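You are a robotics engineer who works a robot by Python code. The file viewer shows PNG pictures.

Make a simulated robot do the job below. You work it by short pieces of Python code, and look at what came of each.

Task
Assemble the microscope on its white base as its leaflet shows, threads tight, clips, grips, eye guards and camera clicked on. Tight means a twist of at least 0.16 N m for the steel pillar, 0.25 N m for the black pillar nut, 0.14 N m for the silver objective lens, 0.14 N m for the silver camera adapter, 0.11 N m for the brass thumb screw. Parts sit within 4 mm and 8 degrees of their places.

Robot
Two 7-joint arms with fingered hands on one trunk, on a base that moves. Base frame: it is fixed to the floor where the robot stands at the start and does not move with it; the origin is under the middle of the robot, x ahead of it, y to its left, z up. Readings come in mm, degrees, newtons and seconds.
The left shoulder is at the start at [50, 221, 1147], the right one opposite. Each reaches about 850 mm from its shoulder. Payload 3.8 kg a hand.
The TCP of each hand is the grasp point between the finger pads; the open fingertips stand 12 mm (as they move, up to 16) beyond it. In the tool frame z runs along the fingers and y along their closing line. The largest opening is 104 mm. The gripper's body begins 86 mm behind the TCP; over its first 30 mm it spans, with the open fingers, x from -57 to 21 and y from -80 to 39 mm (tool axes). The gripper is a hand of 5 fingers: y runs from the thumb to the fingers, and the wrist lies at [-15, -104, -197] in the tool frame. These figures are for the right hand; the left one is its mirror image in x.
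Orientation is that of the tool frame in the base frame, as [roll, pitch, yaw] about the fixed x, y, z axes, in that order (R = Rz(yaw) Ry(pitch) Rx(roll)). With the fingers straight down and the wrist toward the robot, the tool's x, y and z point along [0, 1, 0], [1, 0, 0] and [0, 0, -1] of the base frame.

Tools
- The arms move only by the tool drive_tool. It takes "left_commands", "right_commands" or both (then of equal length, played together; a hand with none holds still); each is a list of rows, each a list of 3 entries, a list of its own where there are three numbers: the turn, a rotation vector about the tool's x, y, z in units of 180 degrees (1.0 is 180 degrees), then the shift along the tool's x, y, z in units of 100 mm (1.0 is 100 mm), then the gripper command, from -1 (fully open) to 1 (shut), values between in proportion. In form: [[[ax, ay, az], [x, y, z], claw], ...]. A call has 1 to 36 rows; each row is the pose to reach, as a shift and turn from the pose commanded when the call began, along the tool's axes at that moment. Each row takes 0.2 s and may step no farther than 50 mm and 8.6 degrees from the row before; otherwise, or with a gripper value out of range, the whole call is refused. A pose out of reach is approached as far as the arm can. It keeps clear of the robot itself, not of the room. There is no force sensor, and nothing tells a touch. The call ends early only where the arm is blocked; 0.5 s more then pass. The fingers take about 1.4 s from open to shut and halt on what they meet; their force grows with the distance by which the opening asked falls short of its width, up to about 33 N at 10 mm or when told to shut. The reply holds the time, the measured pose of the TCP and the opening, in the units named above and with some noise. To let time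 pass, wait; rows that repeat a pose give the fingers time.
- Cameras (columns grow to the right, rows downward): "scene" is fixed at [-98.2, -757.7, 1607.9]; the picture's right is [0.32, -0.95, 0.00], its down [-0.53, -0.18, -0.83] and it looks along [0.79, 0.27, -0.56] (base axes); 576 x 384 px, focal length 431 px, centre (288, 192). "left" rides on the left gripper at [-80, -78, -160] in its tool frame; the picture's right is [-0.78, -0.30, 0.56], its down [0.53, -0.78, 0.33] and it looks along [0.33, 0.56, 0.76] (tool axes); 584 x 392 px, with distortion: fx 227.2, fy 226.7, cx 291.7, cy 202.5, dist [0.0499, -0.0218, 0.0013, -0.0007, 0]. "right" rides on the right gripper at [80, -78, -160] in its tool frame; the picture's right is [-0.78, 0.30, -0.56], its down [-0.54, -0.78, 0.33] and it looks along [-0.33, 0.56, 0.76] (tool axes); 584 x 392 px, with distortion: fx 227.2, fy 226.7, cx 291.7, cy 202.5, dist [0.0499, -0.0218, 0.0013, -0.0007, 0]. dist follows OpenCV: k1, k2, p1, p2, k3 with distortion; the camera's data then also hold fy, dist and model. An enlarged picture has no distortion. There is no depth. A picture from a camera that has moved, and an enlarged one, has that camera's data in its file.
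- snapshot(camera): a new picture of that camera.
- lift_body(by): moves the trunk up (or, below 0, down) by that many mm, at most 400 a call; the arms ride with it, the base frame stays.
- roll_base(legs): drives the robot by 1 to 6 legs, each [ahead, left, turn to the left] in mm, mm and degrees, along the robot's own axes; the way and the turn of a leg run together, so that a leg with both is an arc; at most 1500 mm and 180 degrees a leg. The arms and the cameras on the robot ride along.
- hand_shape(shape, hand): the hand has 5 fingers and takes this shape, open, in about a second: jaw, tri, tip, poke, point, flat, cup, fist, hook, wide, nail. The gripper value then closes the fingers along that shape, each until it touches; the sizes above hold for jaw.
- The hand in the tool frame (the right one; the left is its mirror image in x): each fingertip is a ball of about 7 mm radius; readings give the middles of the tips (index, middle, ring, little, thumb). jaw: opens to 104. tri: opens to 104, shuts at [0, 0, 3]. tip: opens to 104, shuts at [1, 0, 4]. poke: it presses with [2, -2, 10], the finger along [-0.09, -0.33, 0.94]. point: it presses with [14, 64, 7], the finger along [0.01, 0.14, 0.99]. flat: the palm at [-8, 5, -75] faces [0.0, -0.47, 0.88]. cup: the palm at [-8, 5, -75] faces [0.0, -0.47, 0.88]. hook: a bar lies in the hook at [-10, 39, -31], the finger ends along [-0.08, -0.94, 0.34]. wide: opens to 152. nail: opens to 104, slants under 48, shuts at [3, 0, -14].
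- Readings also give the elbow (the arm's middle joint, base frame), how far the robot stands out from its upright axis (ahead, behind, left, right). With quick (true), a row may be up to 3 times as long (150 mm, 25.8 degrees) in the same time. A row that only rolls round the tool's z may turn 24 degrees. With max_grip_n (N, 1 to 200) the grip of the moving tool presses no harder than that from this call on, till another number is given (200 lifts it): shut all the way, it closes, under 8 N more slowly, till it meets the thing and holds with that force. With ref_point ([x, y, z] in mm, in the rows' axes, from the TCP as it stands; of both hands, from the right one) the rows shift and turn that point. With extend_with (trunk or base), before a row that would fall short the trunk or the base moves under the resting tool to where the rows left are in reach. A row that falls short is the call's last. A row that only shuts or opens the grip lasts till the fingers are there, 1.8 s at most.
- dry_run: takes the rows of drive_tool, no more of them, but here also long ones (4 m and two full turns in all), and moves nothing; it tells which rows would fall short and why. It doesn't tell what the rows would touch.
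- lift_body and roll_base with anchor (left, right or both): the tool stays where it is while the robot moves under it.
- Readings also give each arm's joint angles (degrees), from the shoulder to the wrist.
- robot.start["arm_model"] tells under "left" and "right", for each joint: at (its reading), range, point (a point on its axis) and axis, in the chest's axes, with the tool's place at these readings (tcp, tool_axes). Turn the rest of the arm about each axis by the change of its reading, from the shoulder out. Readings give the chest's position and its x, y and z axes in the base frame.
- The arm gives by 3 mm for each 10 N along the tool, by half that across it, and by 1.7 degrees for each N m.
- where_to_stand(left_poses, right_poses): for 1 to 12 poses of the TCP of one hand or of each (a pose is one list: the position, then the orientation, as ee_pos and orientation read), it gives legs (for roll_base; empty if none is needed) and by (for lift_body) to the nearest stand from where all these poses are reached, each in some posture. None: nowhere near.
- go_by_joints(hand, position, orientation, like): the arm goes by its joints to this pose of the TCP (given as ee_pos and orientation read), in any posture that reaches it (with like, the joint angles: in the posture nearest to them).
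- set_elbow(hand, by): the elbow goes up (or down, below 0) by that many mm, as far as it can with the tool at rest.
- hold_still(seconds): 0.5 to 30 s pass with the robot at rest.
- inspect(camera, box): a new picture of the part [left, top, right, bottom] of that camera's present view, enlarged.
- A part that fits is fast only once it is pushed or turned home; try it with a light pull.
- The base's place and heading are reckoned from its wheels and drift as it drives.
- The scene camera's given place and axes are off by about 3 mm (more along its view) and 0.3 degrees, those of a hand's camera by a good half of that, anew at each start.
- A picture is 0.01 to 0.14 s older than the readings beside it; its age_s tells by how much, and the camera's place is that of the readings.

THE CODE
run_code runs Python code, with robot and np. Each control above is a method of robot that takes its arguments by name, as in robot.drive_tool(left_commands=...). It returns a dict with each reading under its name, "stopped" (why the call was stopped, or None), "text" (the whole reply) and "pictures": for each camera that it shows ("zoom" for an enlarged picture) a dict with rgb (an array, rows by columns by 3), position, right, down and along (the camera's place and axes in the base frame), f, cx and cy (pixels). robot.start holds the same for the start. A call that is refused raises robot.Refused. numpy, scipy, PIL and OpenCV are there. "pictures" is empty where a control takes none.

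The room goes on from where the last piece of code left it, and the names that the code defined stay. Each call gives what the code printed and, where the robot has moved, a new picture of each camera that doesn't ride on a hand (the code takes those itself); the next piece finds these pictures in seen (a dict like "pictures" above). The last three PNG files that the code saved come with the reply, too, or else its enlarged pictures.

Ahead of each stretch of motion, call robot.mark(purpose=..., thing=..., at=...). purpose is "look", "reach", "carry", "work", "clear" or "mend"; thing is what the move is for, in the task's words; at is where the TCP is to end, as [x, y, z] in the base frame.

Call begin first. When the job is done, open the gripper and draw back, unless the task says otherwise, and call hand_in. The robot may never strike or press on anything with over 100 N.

Request:
begin()

```text
The code runs in /workdir/runs/start0.
t: 0.0
left_ee_pos: [551.3, 17.3, 1122.6]
left_orientation: [-180.0, 0.0, 90.0]
left_finger_gap: 103.8
left_shape: jaw
left_fingertips: [[-5.6, 57.6, 2.8], [11.2, 59.2, 3.7], [27.5, 60.6, 0.3], [43.1, 57.8, -18.9], [0.2, -59.3, 1.1]]
left_joint angles: [90.1, 15.2, -50.9, 92.6, 45.0, -109.5, 53.8]
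left_elbow: [338.5, 279.7, 1123.9]
right_ee_pos: [328.9, -373.3, 1133.4]
right_orientation: [179.9, 0.1, 90.1]
right_finger_gap: 103.6
right_shape: jaw
right_fingertips: [[6.3, 57.9, 2.5], [-11.4, 58.4, 4.0], [-28.5, 59.2, 0.0], [-43.5, 56.5, -18.6], [0.1, -58.8, 1.6]]
right_joint angles: [-2.6, 71.5, 61.7, 133.1, 89.3, -107.5, 27.7]
right_elbow: [52.6, -507.9, 1078.1]
trunk travel left (down, up): [-225.0, 231.0]
robot x, y, heading: [0.3, 0.3, -0.1]
stands out: [628.0, 366.0, 349.0, 576.0]
chest position: [10.9, -0.6, 1152.6]
chest axes: [[0.99, 0.0, -0.1411], [0.0, 1.0, 0.0001], [0.1411, -0.0001, 0.99]]
at 0 s; pictures: scene
```

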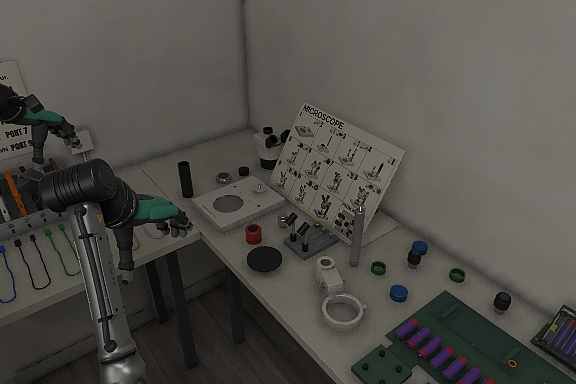

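```python
from PIL import Image
import cv2
print(robot.start.keys())
print(robot.start['arm_model'])
def save(p,name,scale=1):
    im=Image.fromarray(np.asarray(p['rgb']).astype(np.uint8))
    if scale!=1: im=im.resize((int(im.width*scale),int(im.height*scale)),Image.LANCZOS)
    im.save(name)
r=robot.inspect(camera='scene',box=[265,95,410,245])
print(r['text']); print({k:v for k,v in r['pictures']['zoom'].items() if k!='rgb'}, r['pictures']['zoom']['rgb'].shape)
save(r['pictures']['zoom'],'a.png')
r=robot.inspect(camera='scene',box=[170,115,340,285])
save(r['pictures']['zoom'],'b.png')
r=robot.inspect(camera='scene',box=[300,200,530,345])
save(r['pictures']['zoom'],'c.png')
```

```text
dict_keys(['stopped', 'text', 't', 'left_ee_pos', 'left_orientation', 'left_finger_gap', 'left_shape', 'left_fingertips', 'left_joint angles', 'left_elbow', 'right_ee_pos', 'right_orientation', 'right_finger_gap', 'right_shape', 'right_fingertips', 'right_joint angles', 'right_elbow', 'trunk travel left (down, up)', 'robot x, y, heading', 'stands out', 'chest position', 'chest axes', 'pictures', 'arm_model'])
{'left': {'at': [90.15, 15.2, -50.9, 92.65, 44.98, -109.5, 53.82], 'range': [[-66.0, 170.0], [-23.0, 147.0], [-147.0, 147.0], [2.0, 144.0], [-164.0, 164.0], [-115.0, 115.0], [-172.0, 172.0]], 'point': [[39.7, 152.2, 0.2], [39.7, 221.2, 0.2], [124.3, 244.2, 0.4], [327.5, 275.6, 19.7], [372.7, 202.6, 86.8], [407.7, 33.0, 227.4], [446.7, 33.0, 188.6]], 'axis': [[0.0, -1.0, 0.0001], [-0.0028, 0.0001, 1.0], [-0.965, -0.2621, -0.0027], [0.1675, -0.6087, -0.7755], [-0.1569, 0.7602, -0.6305], [-0.5695, -0.5912, -0.5711], [-0.7083, 0.0003, 0.7059]], 'slides': [False, False, False, False, False, False, False], 'tcp': [538.9, 17.9, 46.8], 'tool_axes': [[-0.0005, 1.0, -0.001], [0.99, 0.0006, 0.1408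], [0.1408, -0.0009, -0.99]]}, 'right': {'at': [-2.55, 71.47, 61.71, 133.07, 89.34, -107.51, 27.67], 'range': [[-66.0, 170.0], [-23.0, 147.0], [-147.0, 147.0], [2.0, 144.0], [-164.0, 164.0], [-115.0, 115.0], [-172.0, 172.0]], 'point': [[39.7, -152.0, 0.2], [39.7, -221.0, 0.3], [38.5, -304.1, -27.6], [50.7, -506.2, -68.4], [100.8, -485.8, 26.3], [186.2, -386.9, 207.1], [225.1, -386.9, 168.3]], 'axis': [[0.0, -1.0, 0.0001], [-0.999, 0.0, 0.0443], [-0.0141, -0.9482, -0.3174], [-0.8598, -0.1506, 0.488], [0.3825, 0.4432, 0.8107], [0.3285, -0.8854, 0.329], [0.7084, 0.0005, -0.7058]], 'slides': [False, False, False, False, False, False, False], 'tcp': [317.4, -371.8, 26.5], 'tool_axes': [[-0.0008, 1.0, 0.0], [0.99, 0.0008, 0.141], [0.141, 0.0001, -0.99]]}}
2.56 times; it has an f, cx and cy of its own
{'position': array([ -98.2, -757.7, 1607.9]), 'right': array([ 0.3242, -0.946 ,  0.    ]), 'down': array([-0.5264, -0.1804, -0.8309]), 'along': array([ 0.786 ,  0.2694, -0.5564]), 'f': 1104.4, 'cx': 161.3, 'cy': 248.3, 'age_s': 0.114} (384, 576, 3)
at 0 s; pictures: a.png, b.png, c.png
```

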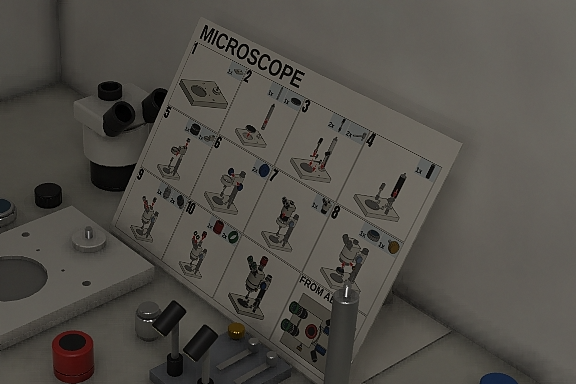

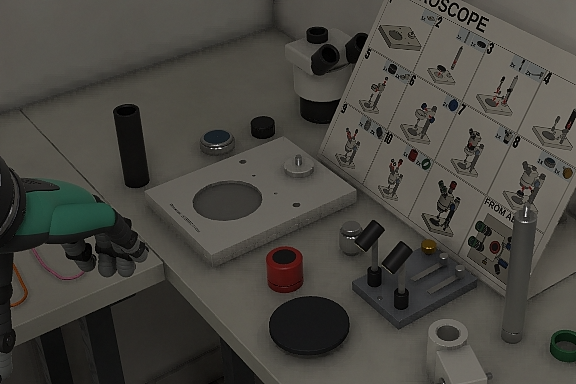

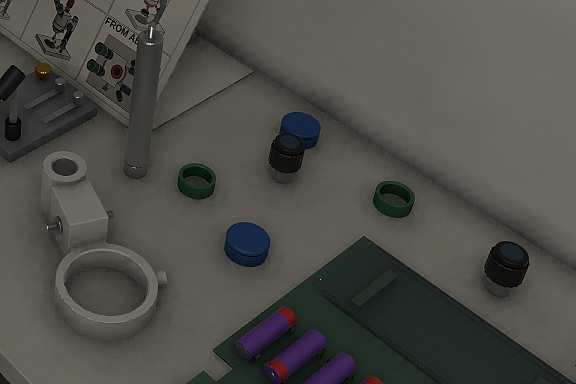

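```python
def zoom(cam,box,name=None,scale=1,gain=1.0):
    r=robot.inspect(camera=cam,box=box)
    p=r['pictures']['zoom']
    if name:
        q=dict(p); q['rgb']=np.clip(p['rgb'].astype(float)*gain,0,255)
        save(q,name,scale)
    return p
zoom('scene',[285,108,357,156],'a.png',2,1.8)
zoom('scene',[333,130,405,178],'b.png',2,1.8)
zoom('scene',[275,138,347,186],'c.png',2,1.8)
```

```text
at 0 s; pictures: a.png, b.png, c.png
```

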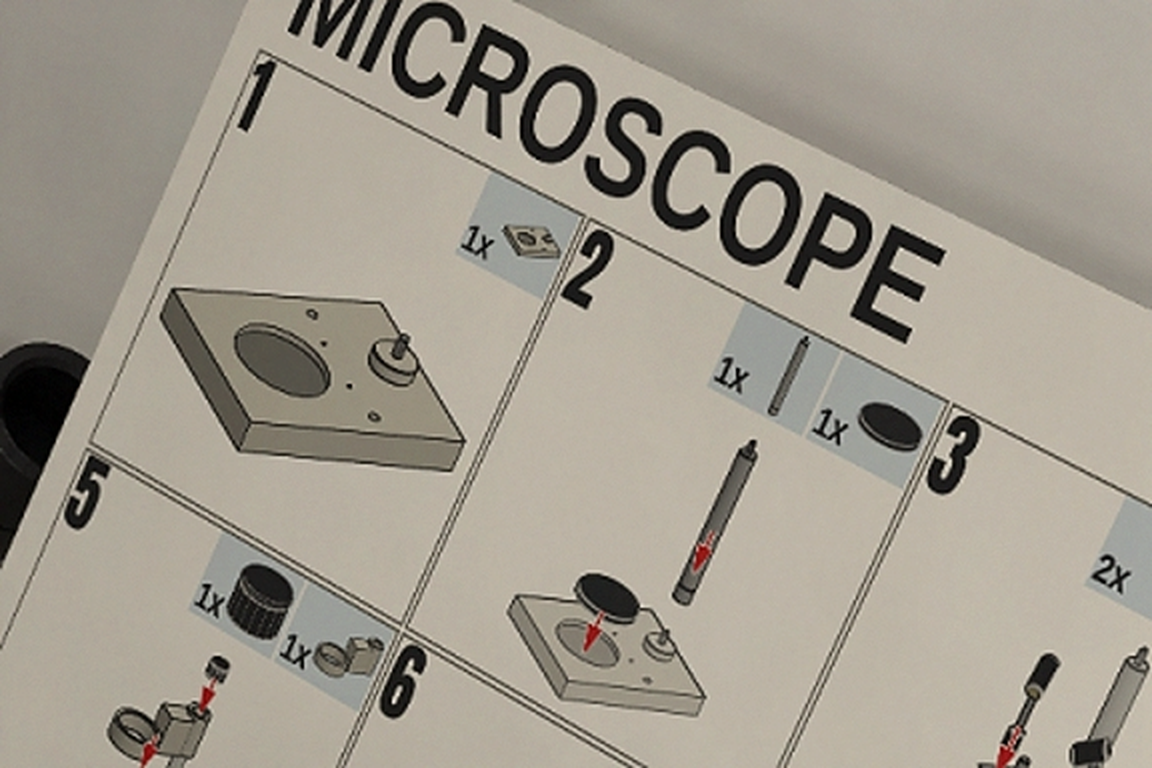

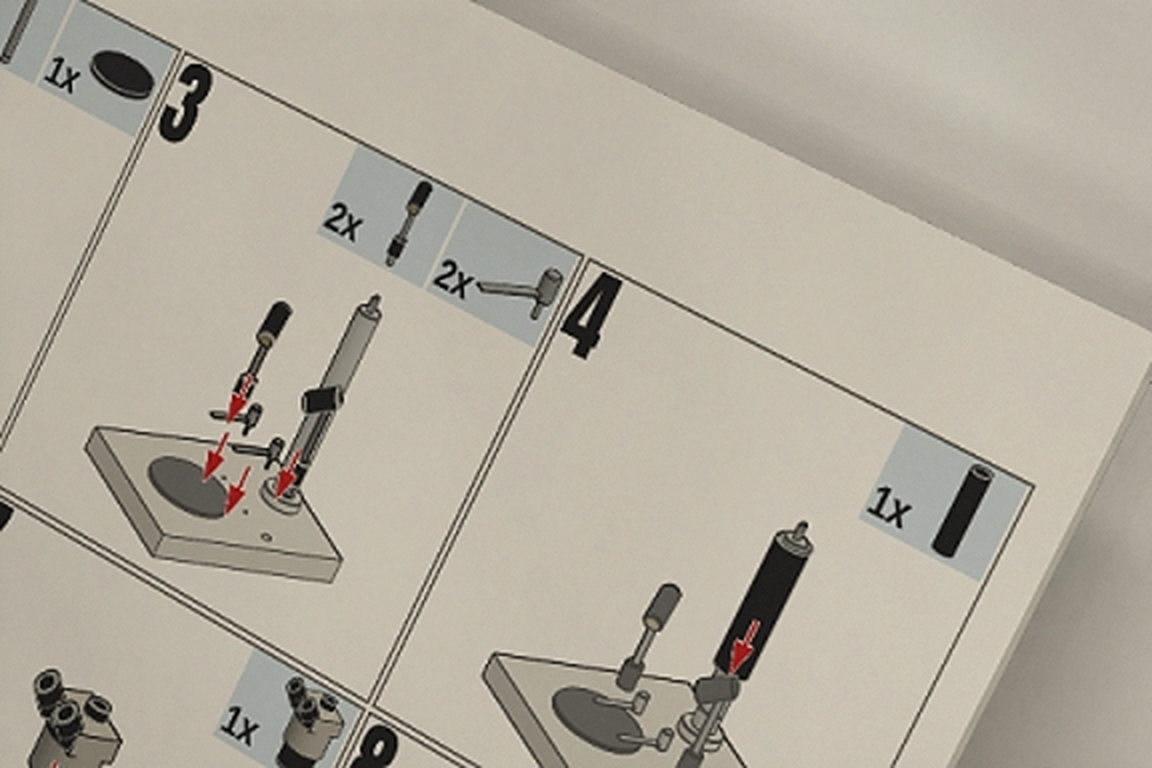

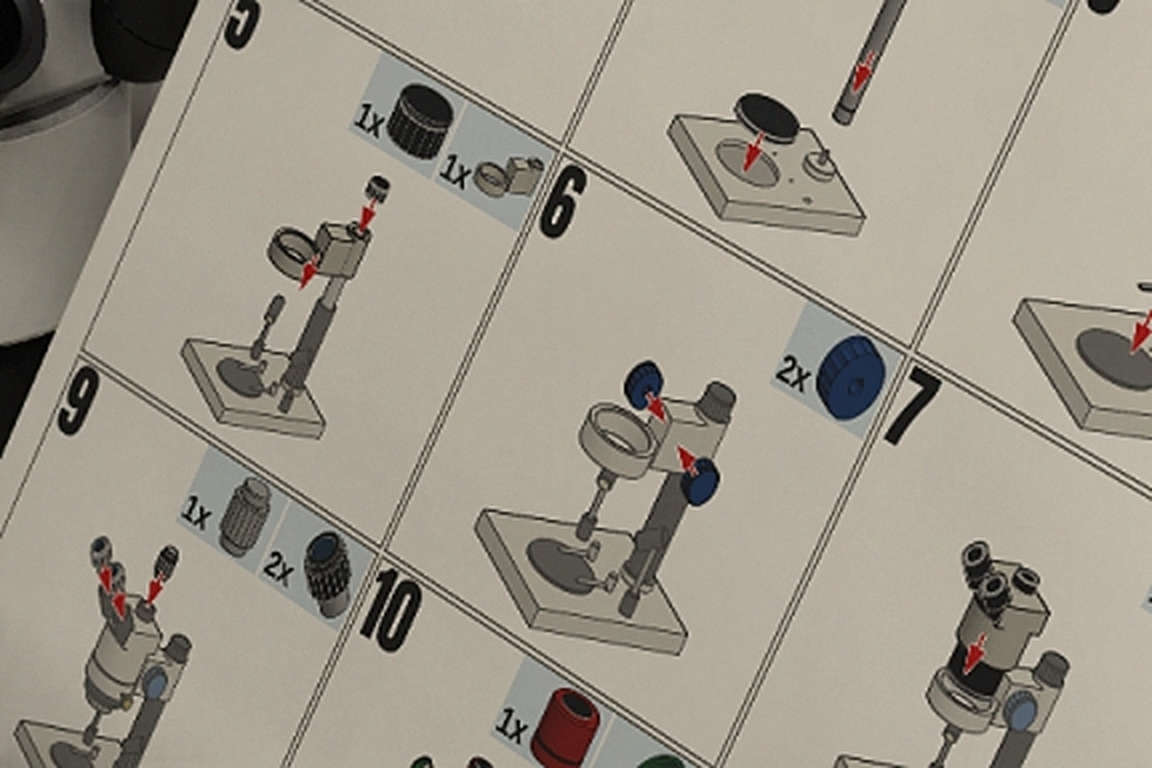

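```python
S0=robot.start['pictures']['scene']
def mosaic(cam,box,S=8,tw=72,th=48):
    # mosaic of enlarged pictures for fixed scene camera (pinhole)
    x0,y0,x1,y1=box
    W,H=int((x1-x0)*S),int((y1-y0)*S)
    out=np.zeros((H,W,3),np.uint8)
    y=y0
    while y<y1:
        x=x0
        while x<x1:
            xx=min(x,576-tw); yy=min(y,384-th)
            p=zoom(cam,[xx,yy,xx+tw,yy+th])
            k=p['f']/431.0
            # out px U -> scene px u = x0+U/S ; zoom px = (u-288)*k+cx
            M=np.array([[k/S,0,(x0-288)*k+p['cx']],[0,k/S,(y0-192)*k+p['cy']]])
            w=cv2.warpAffine(p['rgb'],M,(W,H),flags=cv2.INTER_CUBIC|cv2.WARP_INVERSE_MAP)
            m=cv2.warpAffine(np.ones(p['rgb'].shape[:2],np.uint8),M,(W,H),flags=cv2.INTER_NEAREST|cv2.WARP_INVERSE_MAP)
            m=cv2.erode(m,np.ones((5,5),np.uint8))
            out[m>0]=w[m>0]
            x+=tw-2
        y+=th-2
    return out
print({k:v for k,v in S0.items() if k!='rgb'})
mo=mosaic('scene',[265,98,405,250],S=10)
Image.fromarray(np.clip(mo*1.8,0,255).astype(np.uint8)).save('a.png')
```

```text
{'position': array([ -98.2, -757.7, 1607.9]), 'right': array([ 0.3242, -0.946 ,  0.    ]), 'down': array([-0.5264, -0.1804, -0.8309]), 'along': array([ 0.786 ,  0.2694, -0.5564]), 'f': 431.4, 'cx': 288.0, 'cy': 192.0, 'age_s': 0.114}
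at 0 s; pictures: a.png
```

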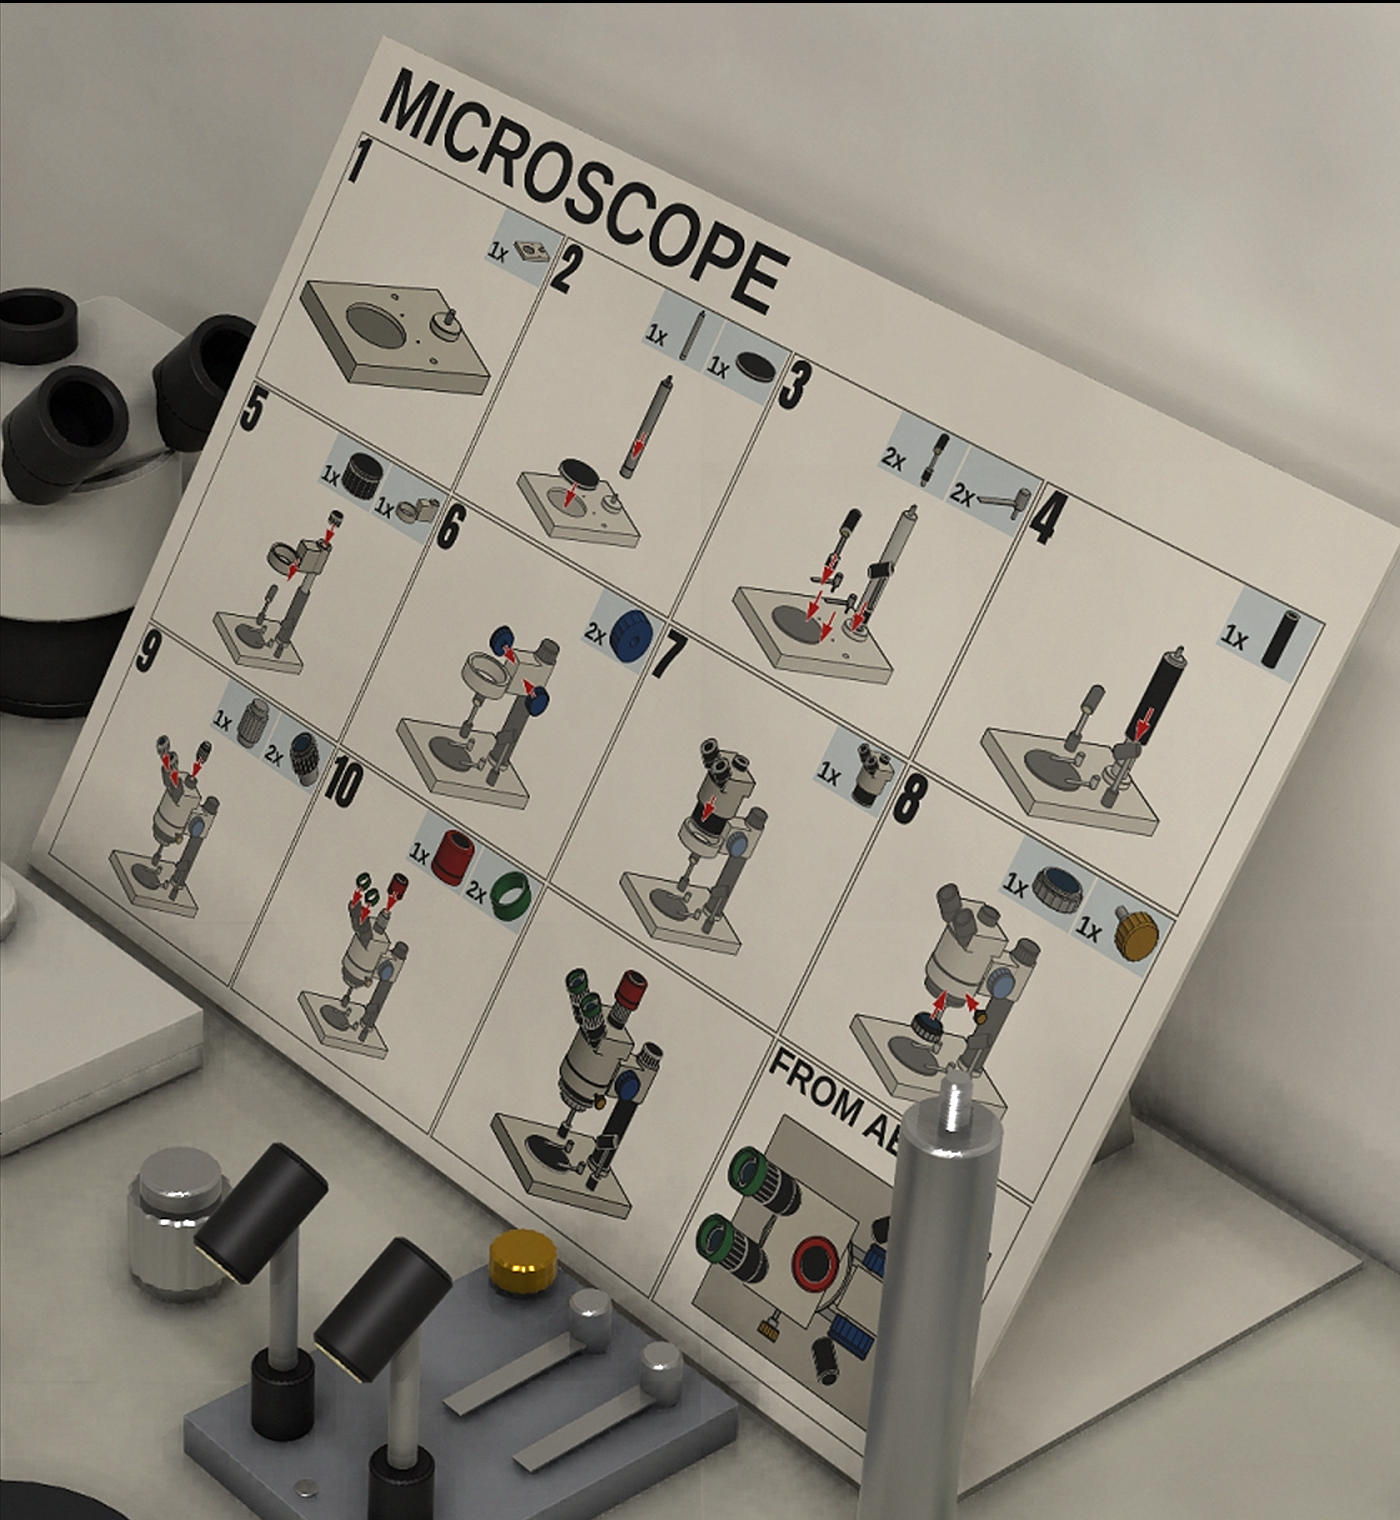

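```python
src=np.float32([[361,132],[1324,623],[872,1457],[50,853]])
# refine 4th corner guess from bottom line & right line
def inter(a,b,c,d):
    l1=np.cross([*a,1],[*b,1]); l2=np.cross([*c,1],[*d,1]); x=np.cross(l1,l2); return x[:2]/x[2]
c4=inter((50,853),(652,1298),(1324,623),(1031,1205)); print(c4)
src[2]=c4
Wd,Hd=2000,1300
Hm=cv2.getPerspectiveTransform(src,np.float32([[20,20],[Wd-20,20],[Wd-20,Hd-20],[20,Hd-20]]))
leaf=cv2.warpPerspective(np.clip(mo*1.8,0,255).astype(np.uint8),Hm,(Wd,Hd),flags=cv2.INTER_CUBIC)
Image.fromarray(leaf).save('a.png')
mo2=mosaic('scene',[170,120,380,340],S=7)
Image.fromarray(np.clip(mo2*1.8,0,255).astype(np.uint8)).save('b.png')
mo3=mosaic('scene',[340,220,540,340],S=7)
Image.fromarray(np.clip(mo3*1.8,0,255).astype(np.uint8)).save('c.png')
```

```text
[ 894.08902775 1476.95285274]
at 0 s; pictures: a.png, b.png, c.png
```

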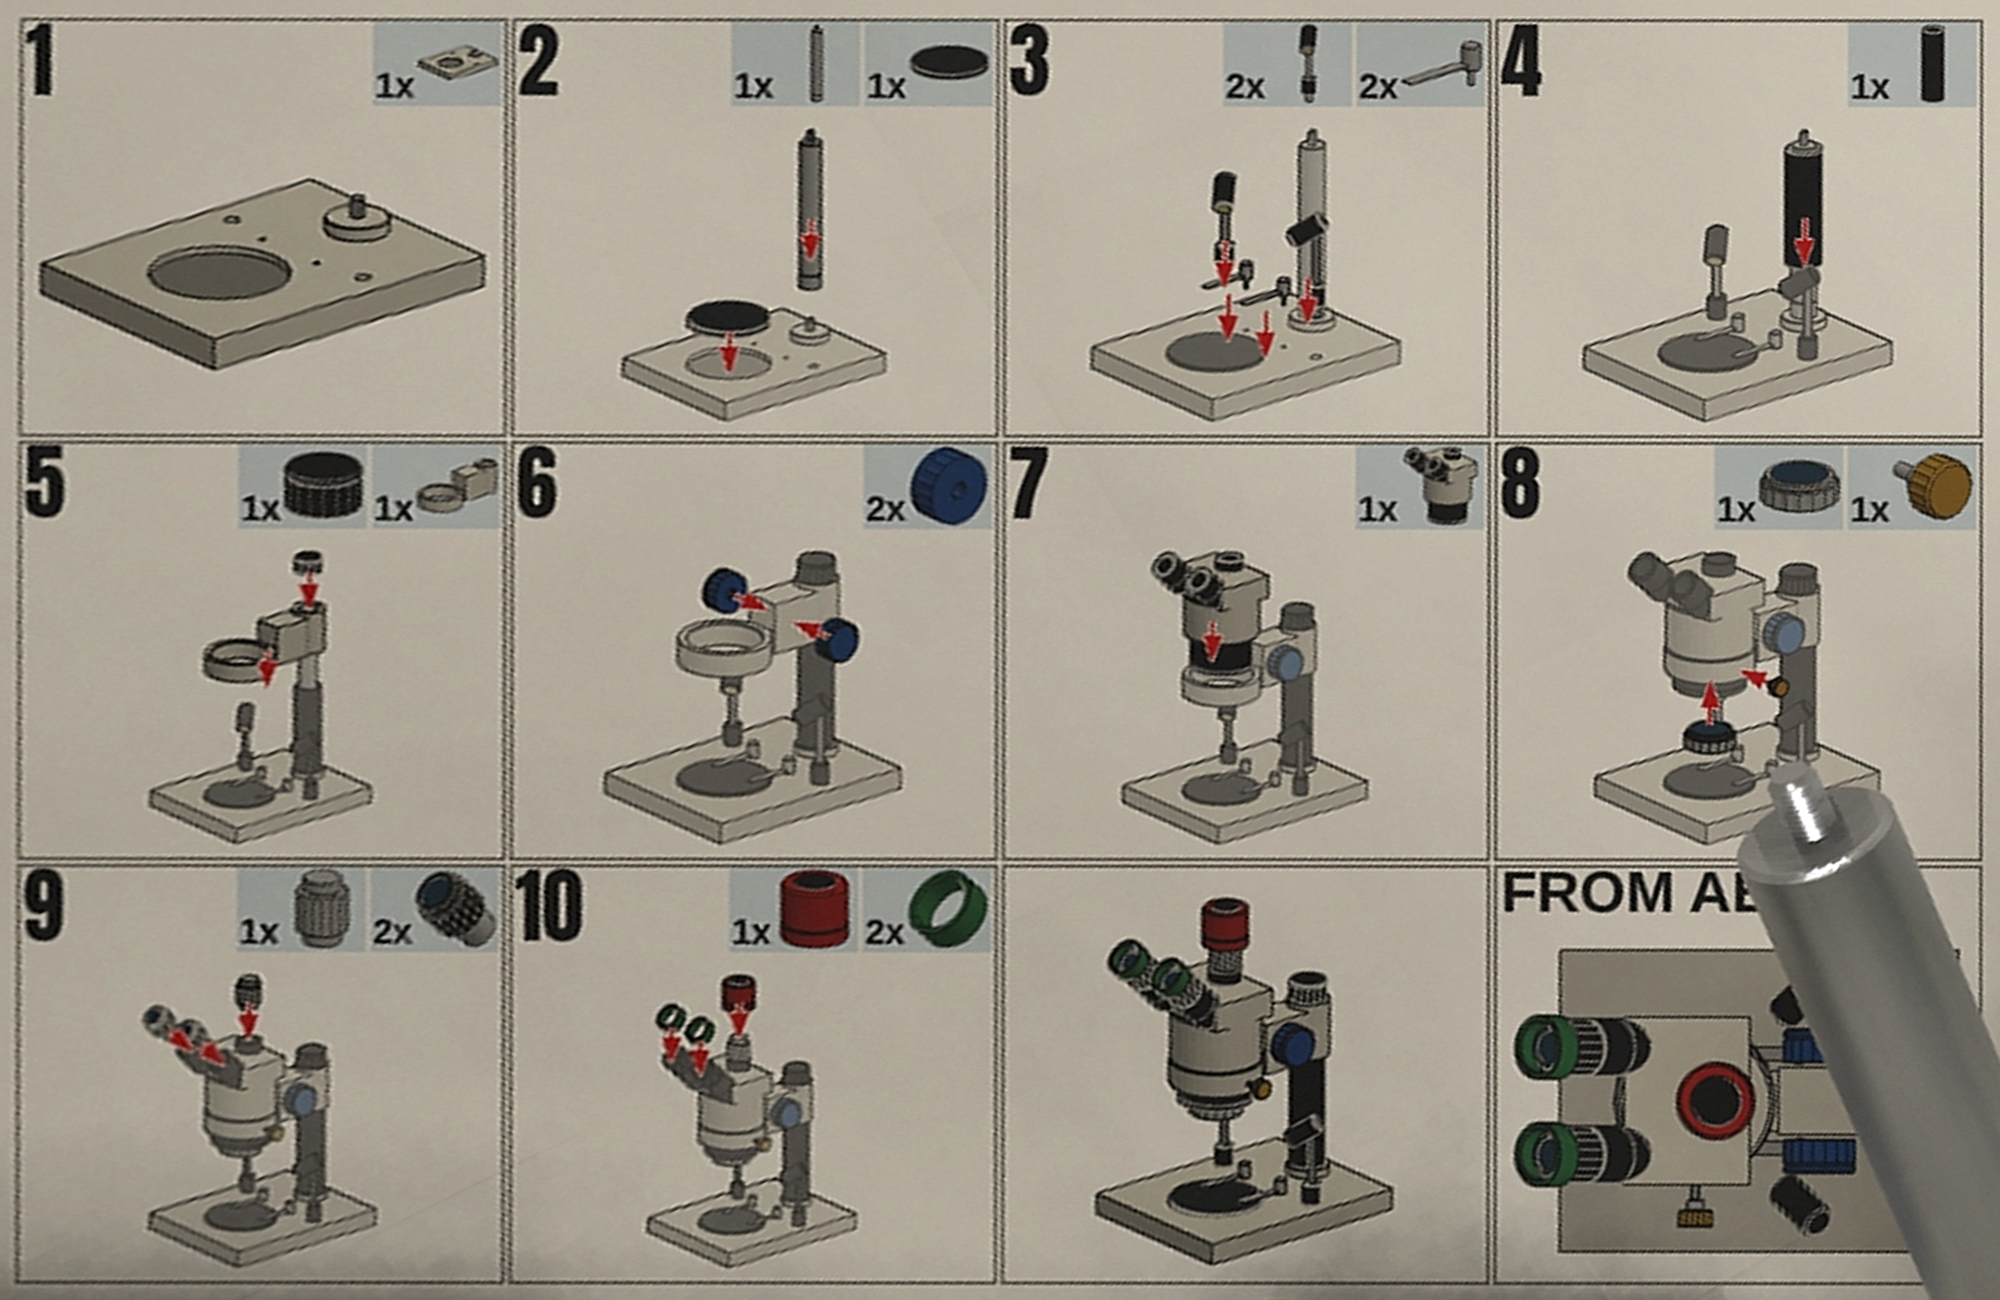

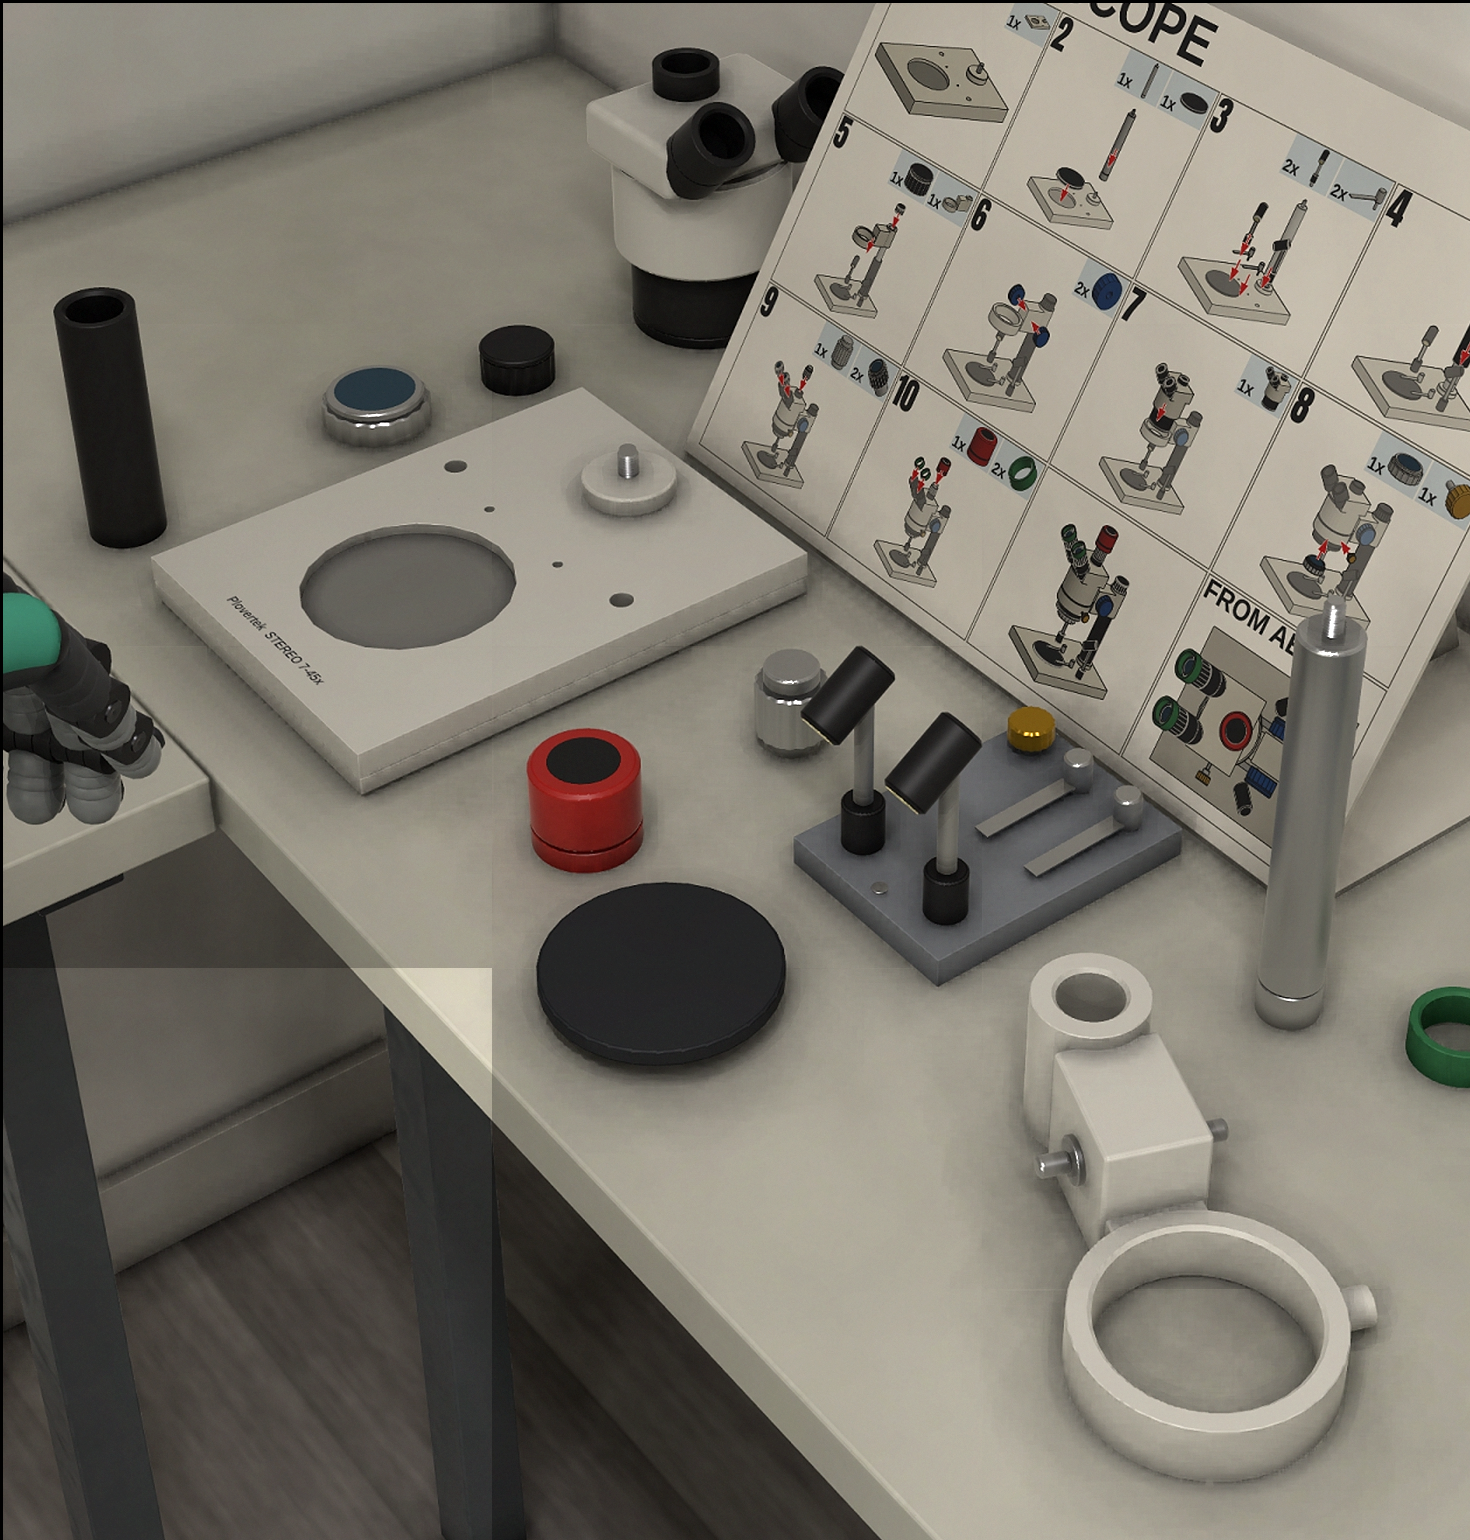

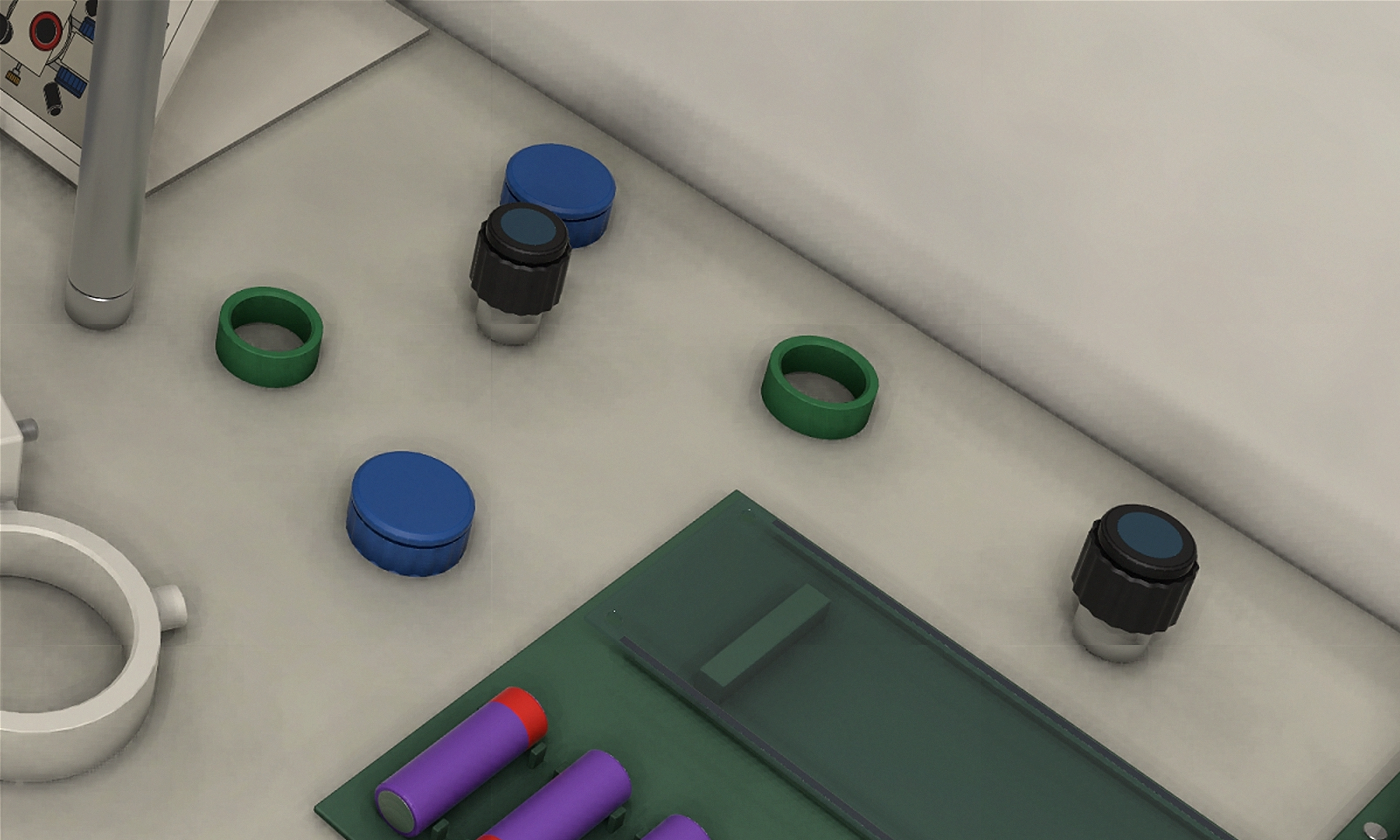

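```python
rl=robot.snapshot(camera='left'); rr=robot.snapshot(camera='right')
L0=rl['pictures']['left']; R0=rr['pictures']['right']
print({k:v for k,v in L0.items() if k!='rgb'})
print({k:v for k,v in R0.items() if k!='rgb'})
save(L0,'a.png',2); save(R0,'b.png',2); save(S0,'c.png',2)
print(rr['text'])
```

```text
{'position': array([ 472.1,  -62.4, 1282.5]), 'right': array([-0.2956, -0.7769, -0.5559]), 'down': array([-0.7776,  0.5337, -0.3324]), 'along': array([ 0.5548,  0.334 , -0.7619]), 'f': 227.2, 'cx': 291.7, 'cy': 202.5, 'fy': 226.7, 'dist': array([ 0.0499, -0.0218,  0.0013, -0.0007,  0.    ]), 'model': 'radial', 'age_s': 0.115}
{'position': array([ 251.8, -292.3, 1294.1]), 'right': array([ 0.2969, -0.7754,  0.5573]), 'down': array([-0.7761, -0.536 , -0.3323]), 'along': array([ 0.5564, -0.3339, -0.7609]), 'f': 227.2, 'cx': 291.7, 'cy': 202.5, 'fy': 226.7, 'dist': array([ 0.0499, -0.0218,  0.0013, -0.0007,  0.    ]), 'model': 'radial', 'age_s': 0.132}
taken
at 0 s; pictures: a.png, b.png, c.png
```

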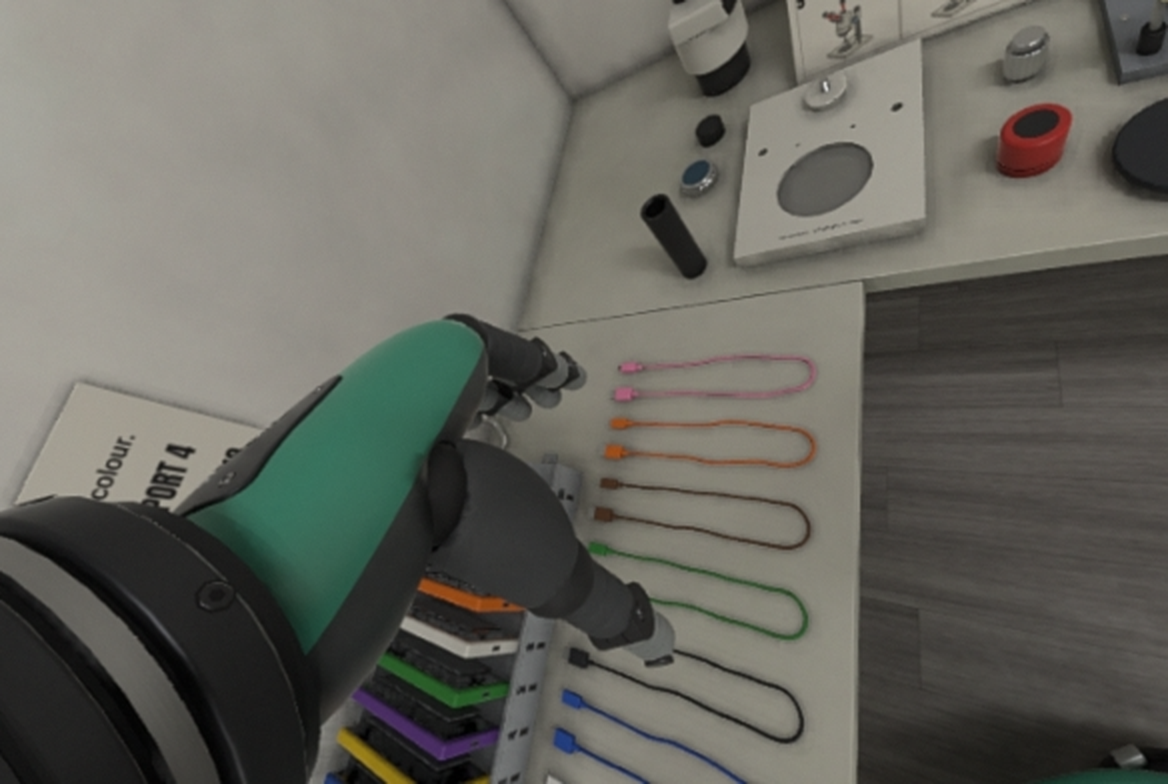

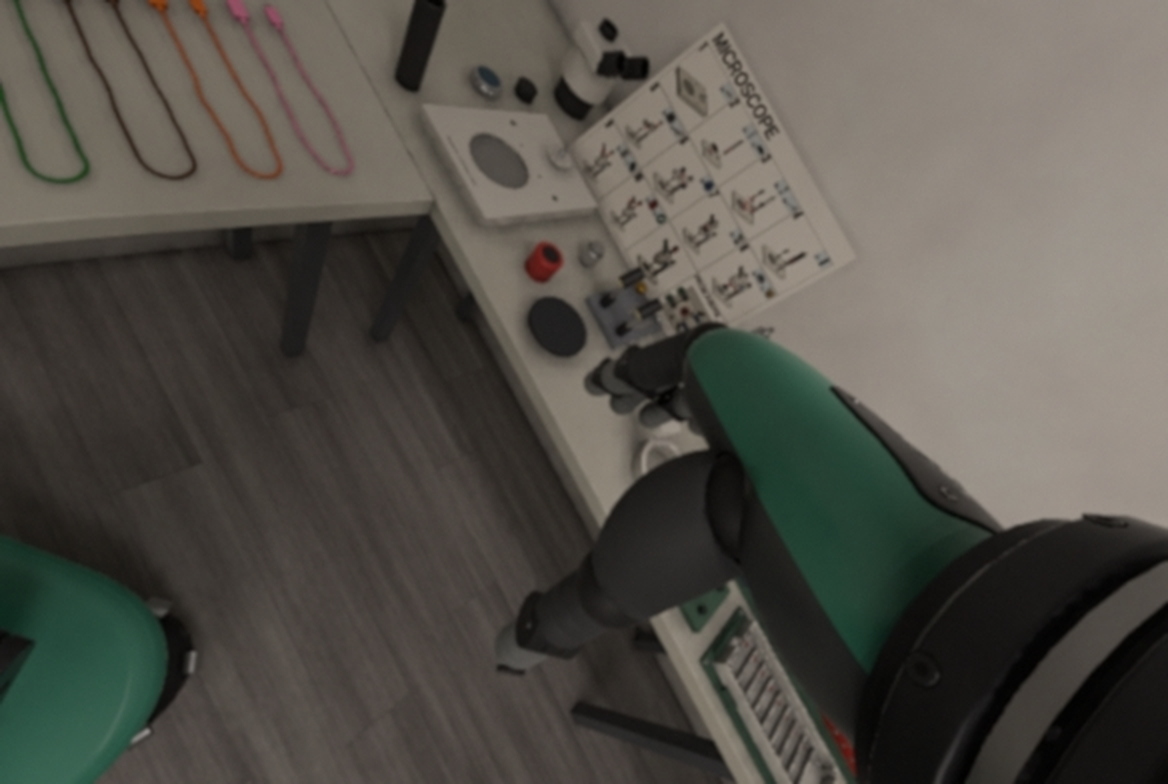

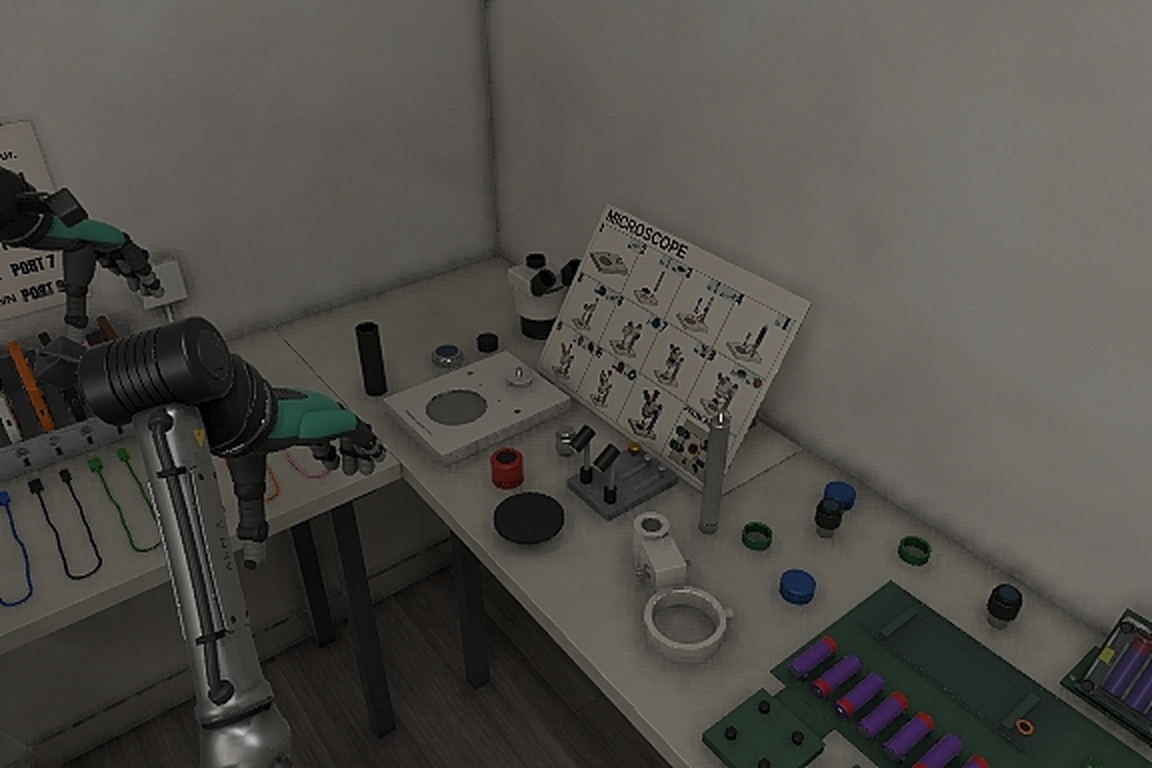

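```python
from scipy.spatial.transform import Rotation as Rot
from scipy.optimize import least_squares
np.set_printoptions(precision=2,suppress=True,linewidth=160)
def camR(p): return np.array([p['right'],p['down'],p['along']],float)
def ray(p,uv):
    u,v=uv
    if 'dist' in p and p.get('dist') is not None and np.any(p['dist']):
        K=np.array([[p['f'],0,p['cx']],[0,p.get('fy',p['f']),p['cy']],[0,0,1]])
        x,y=cv2.undistortPoints(np.array([[[u,v]]],float),K,np.array(p['dist'],float))[0,0]
    else:
        x=(u-p['cx'])/p['f']; y=(v-p['cy'])/p.get('fy',p['f'])
    d=camR(p).T@np.array([x,y,1.]); return np.array(p['position'],float),d/np.linalg.norm(d)
def proj(p,X):
    X=np.atleast_2d(np.array(X,float))
    c=(X-np.array(p['position']))@camR(p).T
    x=c[:,0]/c[:,2]; y=c[:,1]/c[:,2]
    if 'dist' in p and p.get('dist') is not None and np.any(p['dist']):
        k1,k2,p1,p2,k3=p['dist']; r2=x*x+y*y; s=1+k1*r2+k2*r2*r2+k3*r2**3
        x,y=x*s+2*p1*x*y+p2*(r2+2*x*x), y*s+p1*(r2+2*y*y)+2*p2*x*y
    o=np.c_[x*p['f']+p['cx'],y*p.get('fy',p['f'])+p['cy']]
    return o[0] if len(o)==1 else o
def onz(p,uv,z):
    o,d=ray(p,uv); return o+d*(z-o[2])/d[2]
def onplane(p,uv,P0,n):
    o,d=ray(p,uv); n=np.array(n,float); return o+d*((np.array(P0)-o)@n)/(d@n)
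def tri(obs):
    A=np.zeros((3,3));b=np.zeros(3);rs=[ray(p,uv) for p,uv in obs]
    for o,d in rs:
        M=np.eye(3)-np.outer(d,d);A+=M;b+=M@o
    X=np.linalg.solve(A,b)
    return X,np.array([np.linalg.norm(np.cross(X-o,d)) for o,d in rs])
def scaled(p,s):
    q=dict(p); im=cv2.resize(p['rgb'],None,fx=s,fy=s,interpolation=cv2.INTER_CUBIC)
    q['rgb']=im; q['f']=p['f']*s; q['cx']=p['cx']*s; q['cy']=p['cy']*s
    if 'fy' in p: q['fy']=p['fy']*s
    return q
def mcam(img,box,S):
    q=dict(S0); q['rgb']=img; q['f']=431.0*S; q['cx']=(288-box[0])*S; q['cy']=(192-box[1])*S; return q
M2=mcam(mo2,[170,120,380,340],7); M3=mcam(mo3,[340,220,540,340],7); M1=mcam(mo,[265,98,405,250],10)
zl=zoom('left',[340,10,490,140],'a.png',2,1.3)
zr=zoom('right',[200,30,340,130],'b.png',2,1.5)
for z in (zl,zr): print({k:v for k,v in z.items() if k!='rgb'},z['rgb'].shape)
```

```text
{'position': array([ 472.1,  -62.4, 1282.5]), 'right': array([-0.3 , -0.78, -0.56]), 'down': array([-0.78,  0.53, -0.33]), 'along': array([ 0.55,  0.33, -0.76]), 'f': 697.8, 'cx': -78.7, 'cy': 580.0, 'age_s': 0.115} (391, 584, 3)
{'position': array([ 251.8, -292.3, 1294.1]), 'right': array([ 0.3 , -0.78,  0.56]), 'down': array([-0.78, -0.54, -0.33]), 'along': array([ 0.56, -0.33, -0.76]), 'f': 909.1, 'cx': 377.0, 'cy': 679.1, 'age_s': 0.132} (391, 584, 3)
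at 0 s; pictures: a.png, b.png
```

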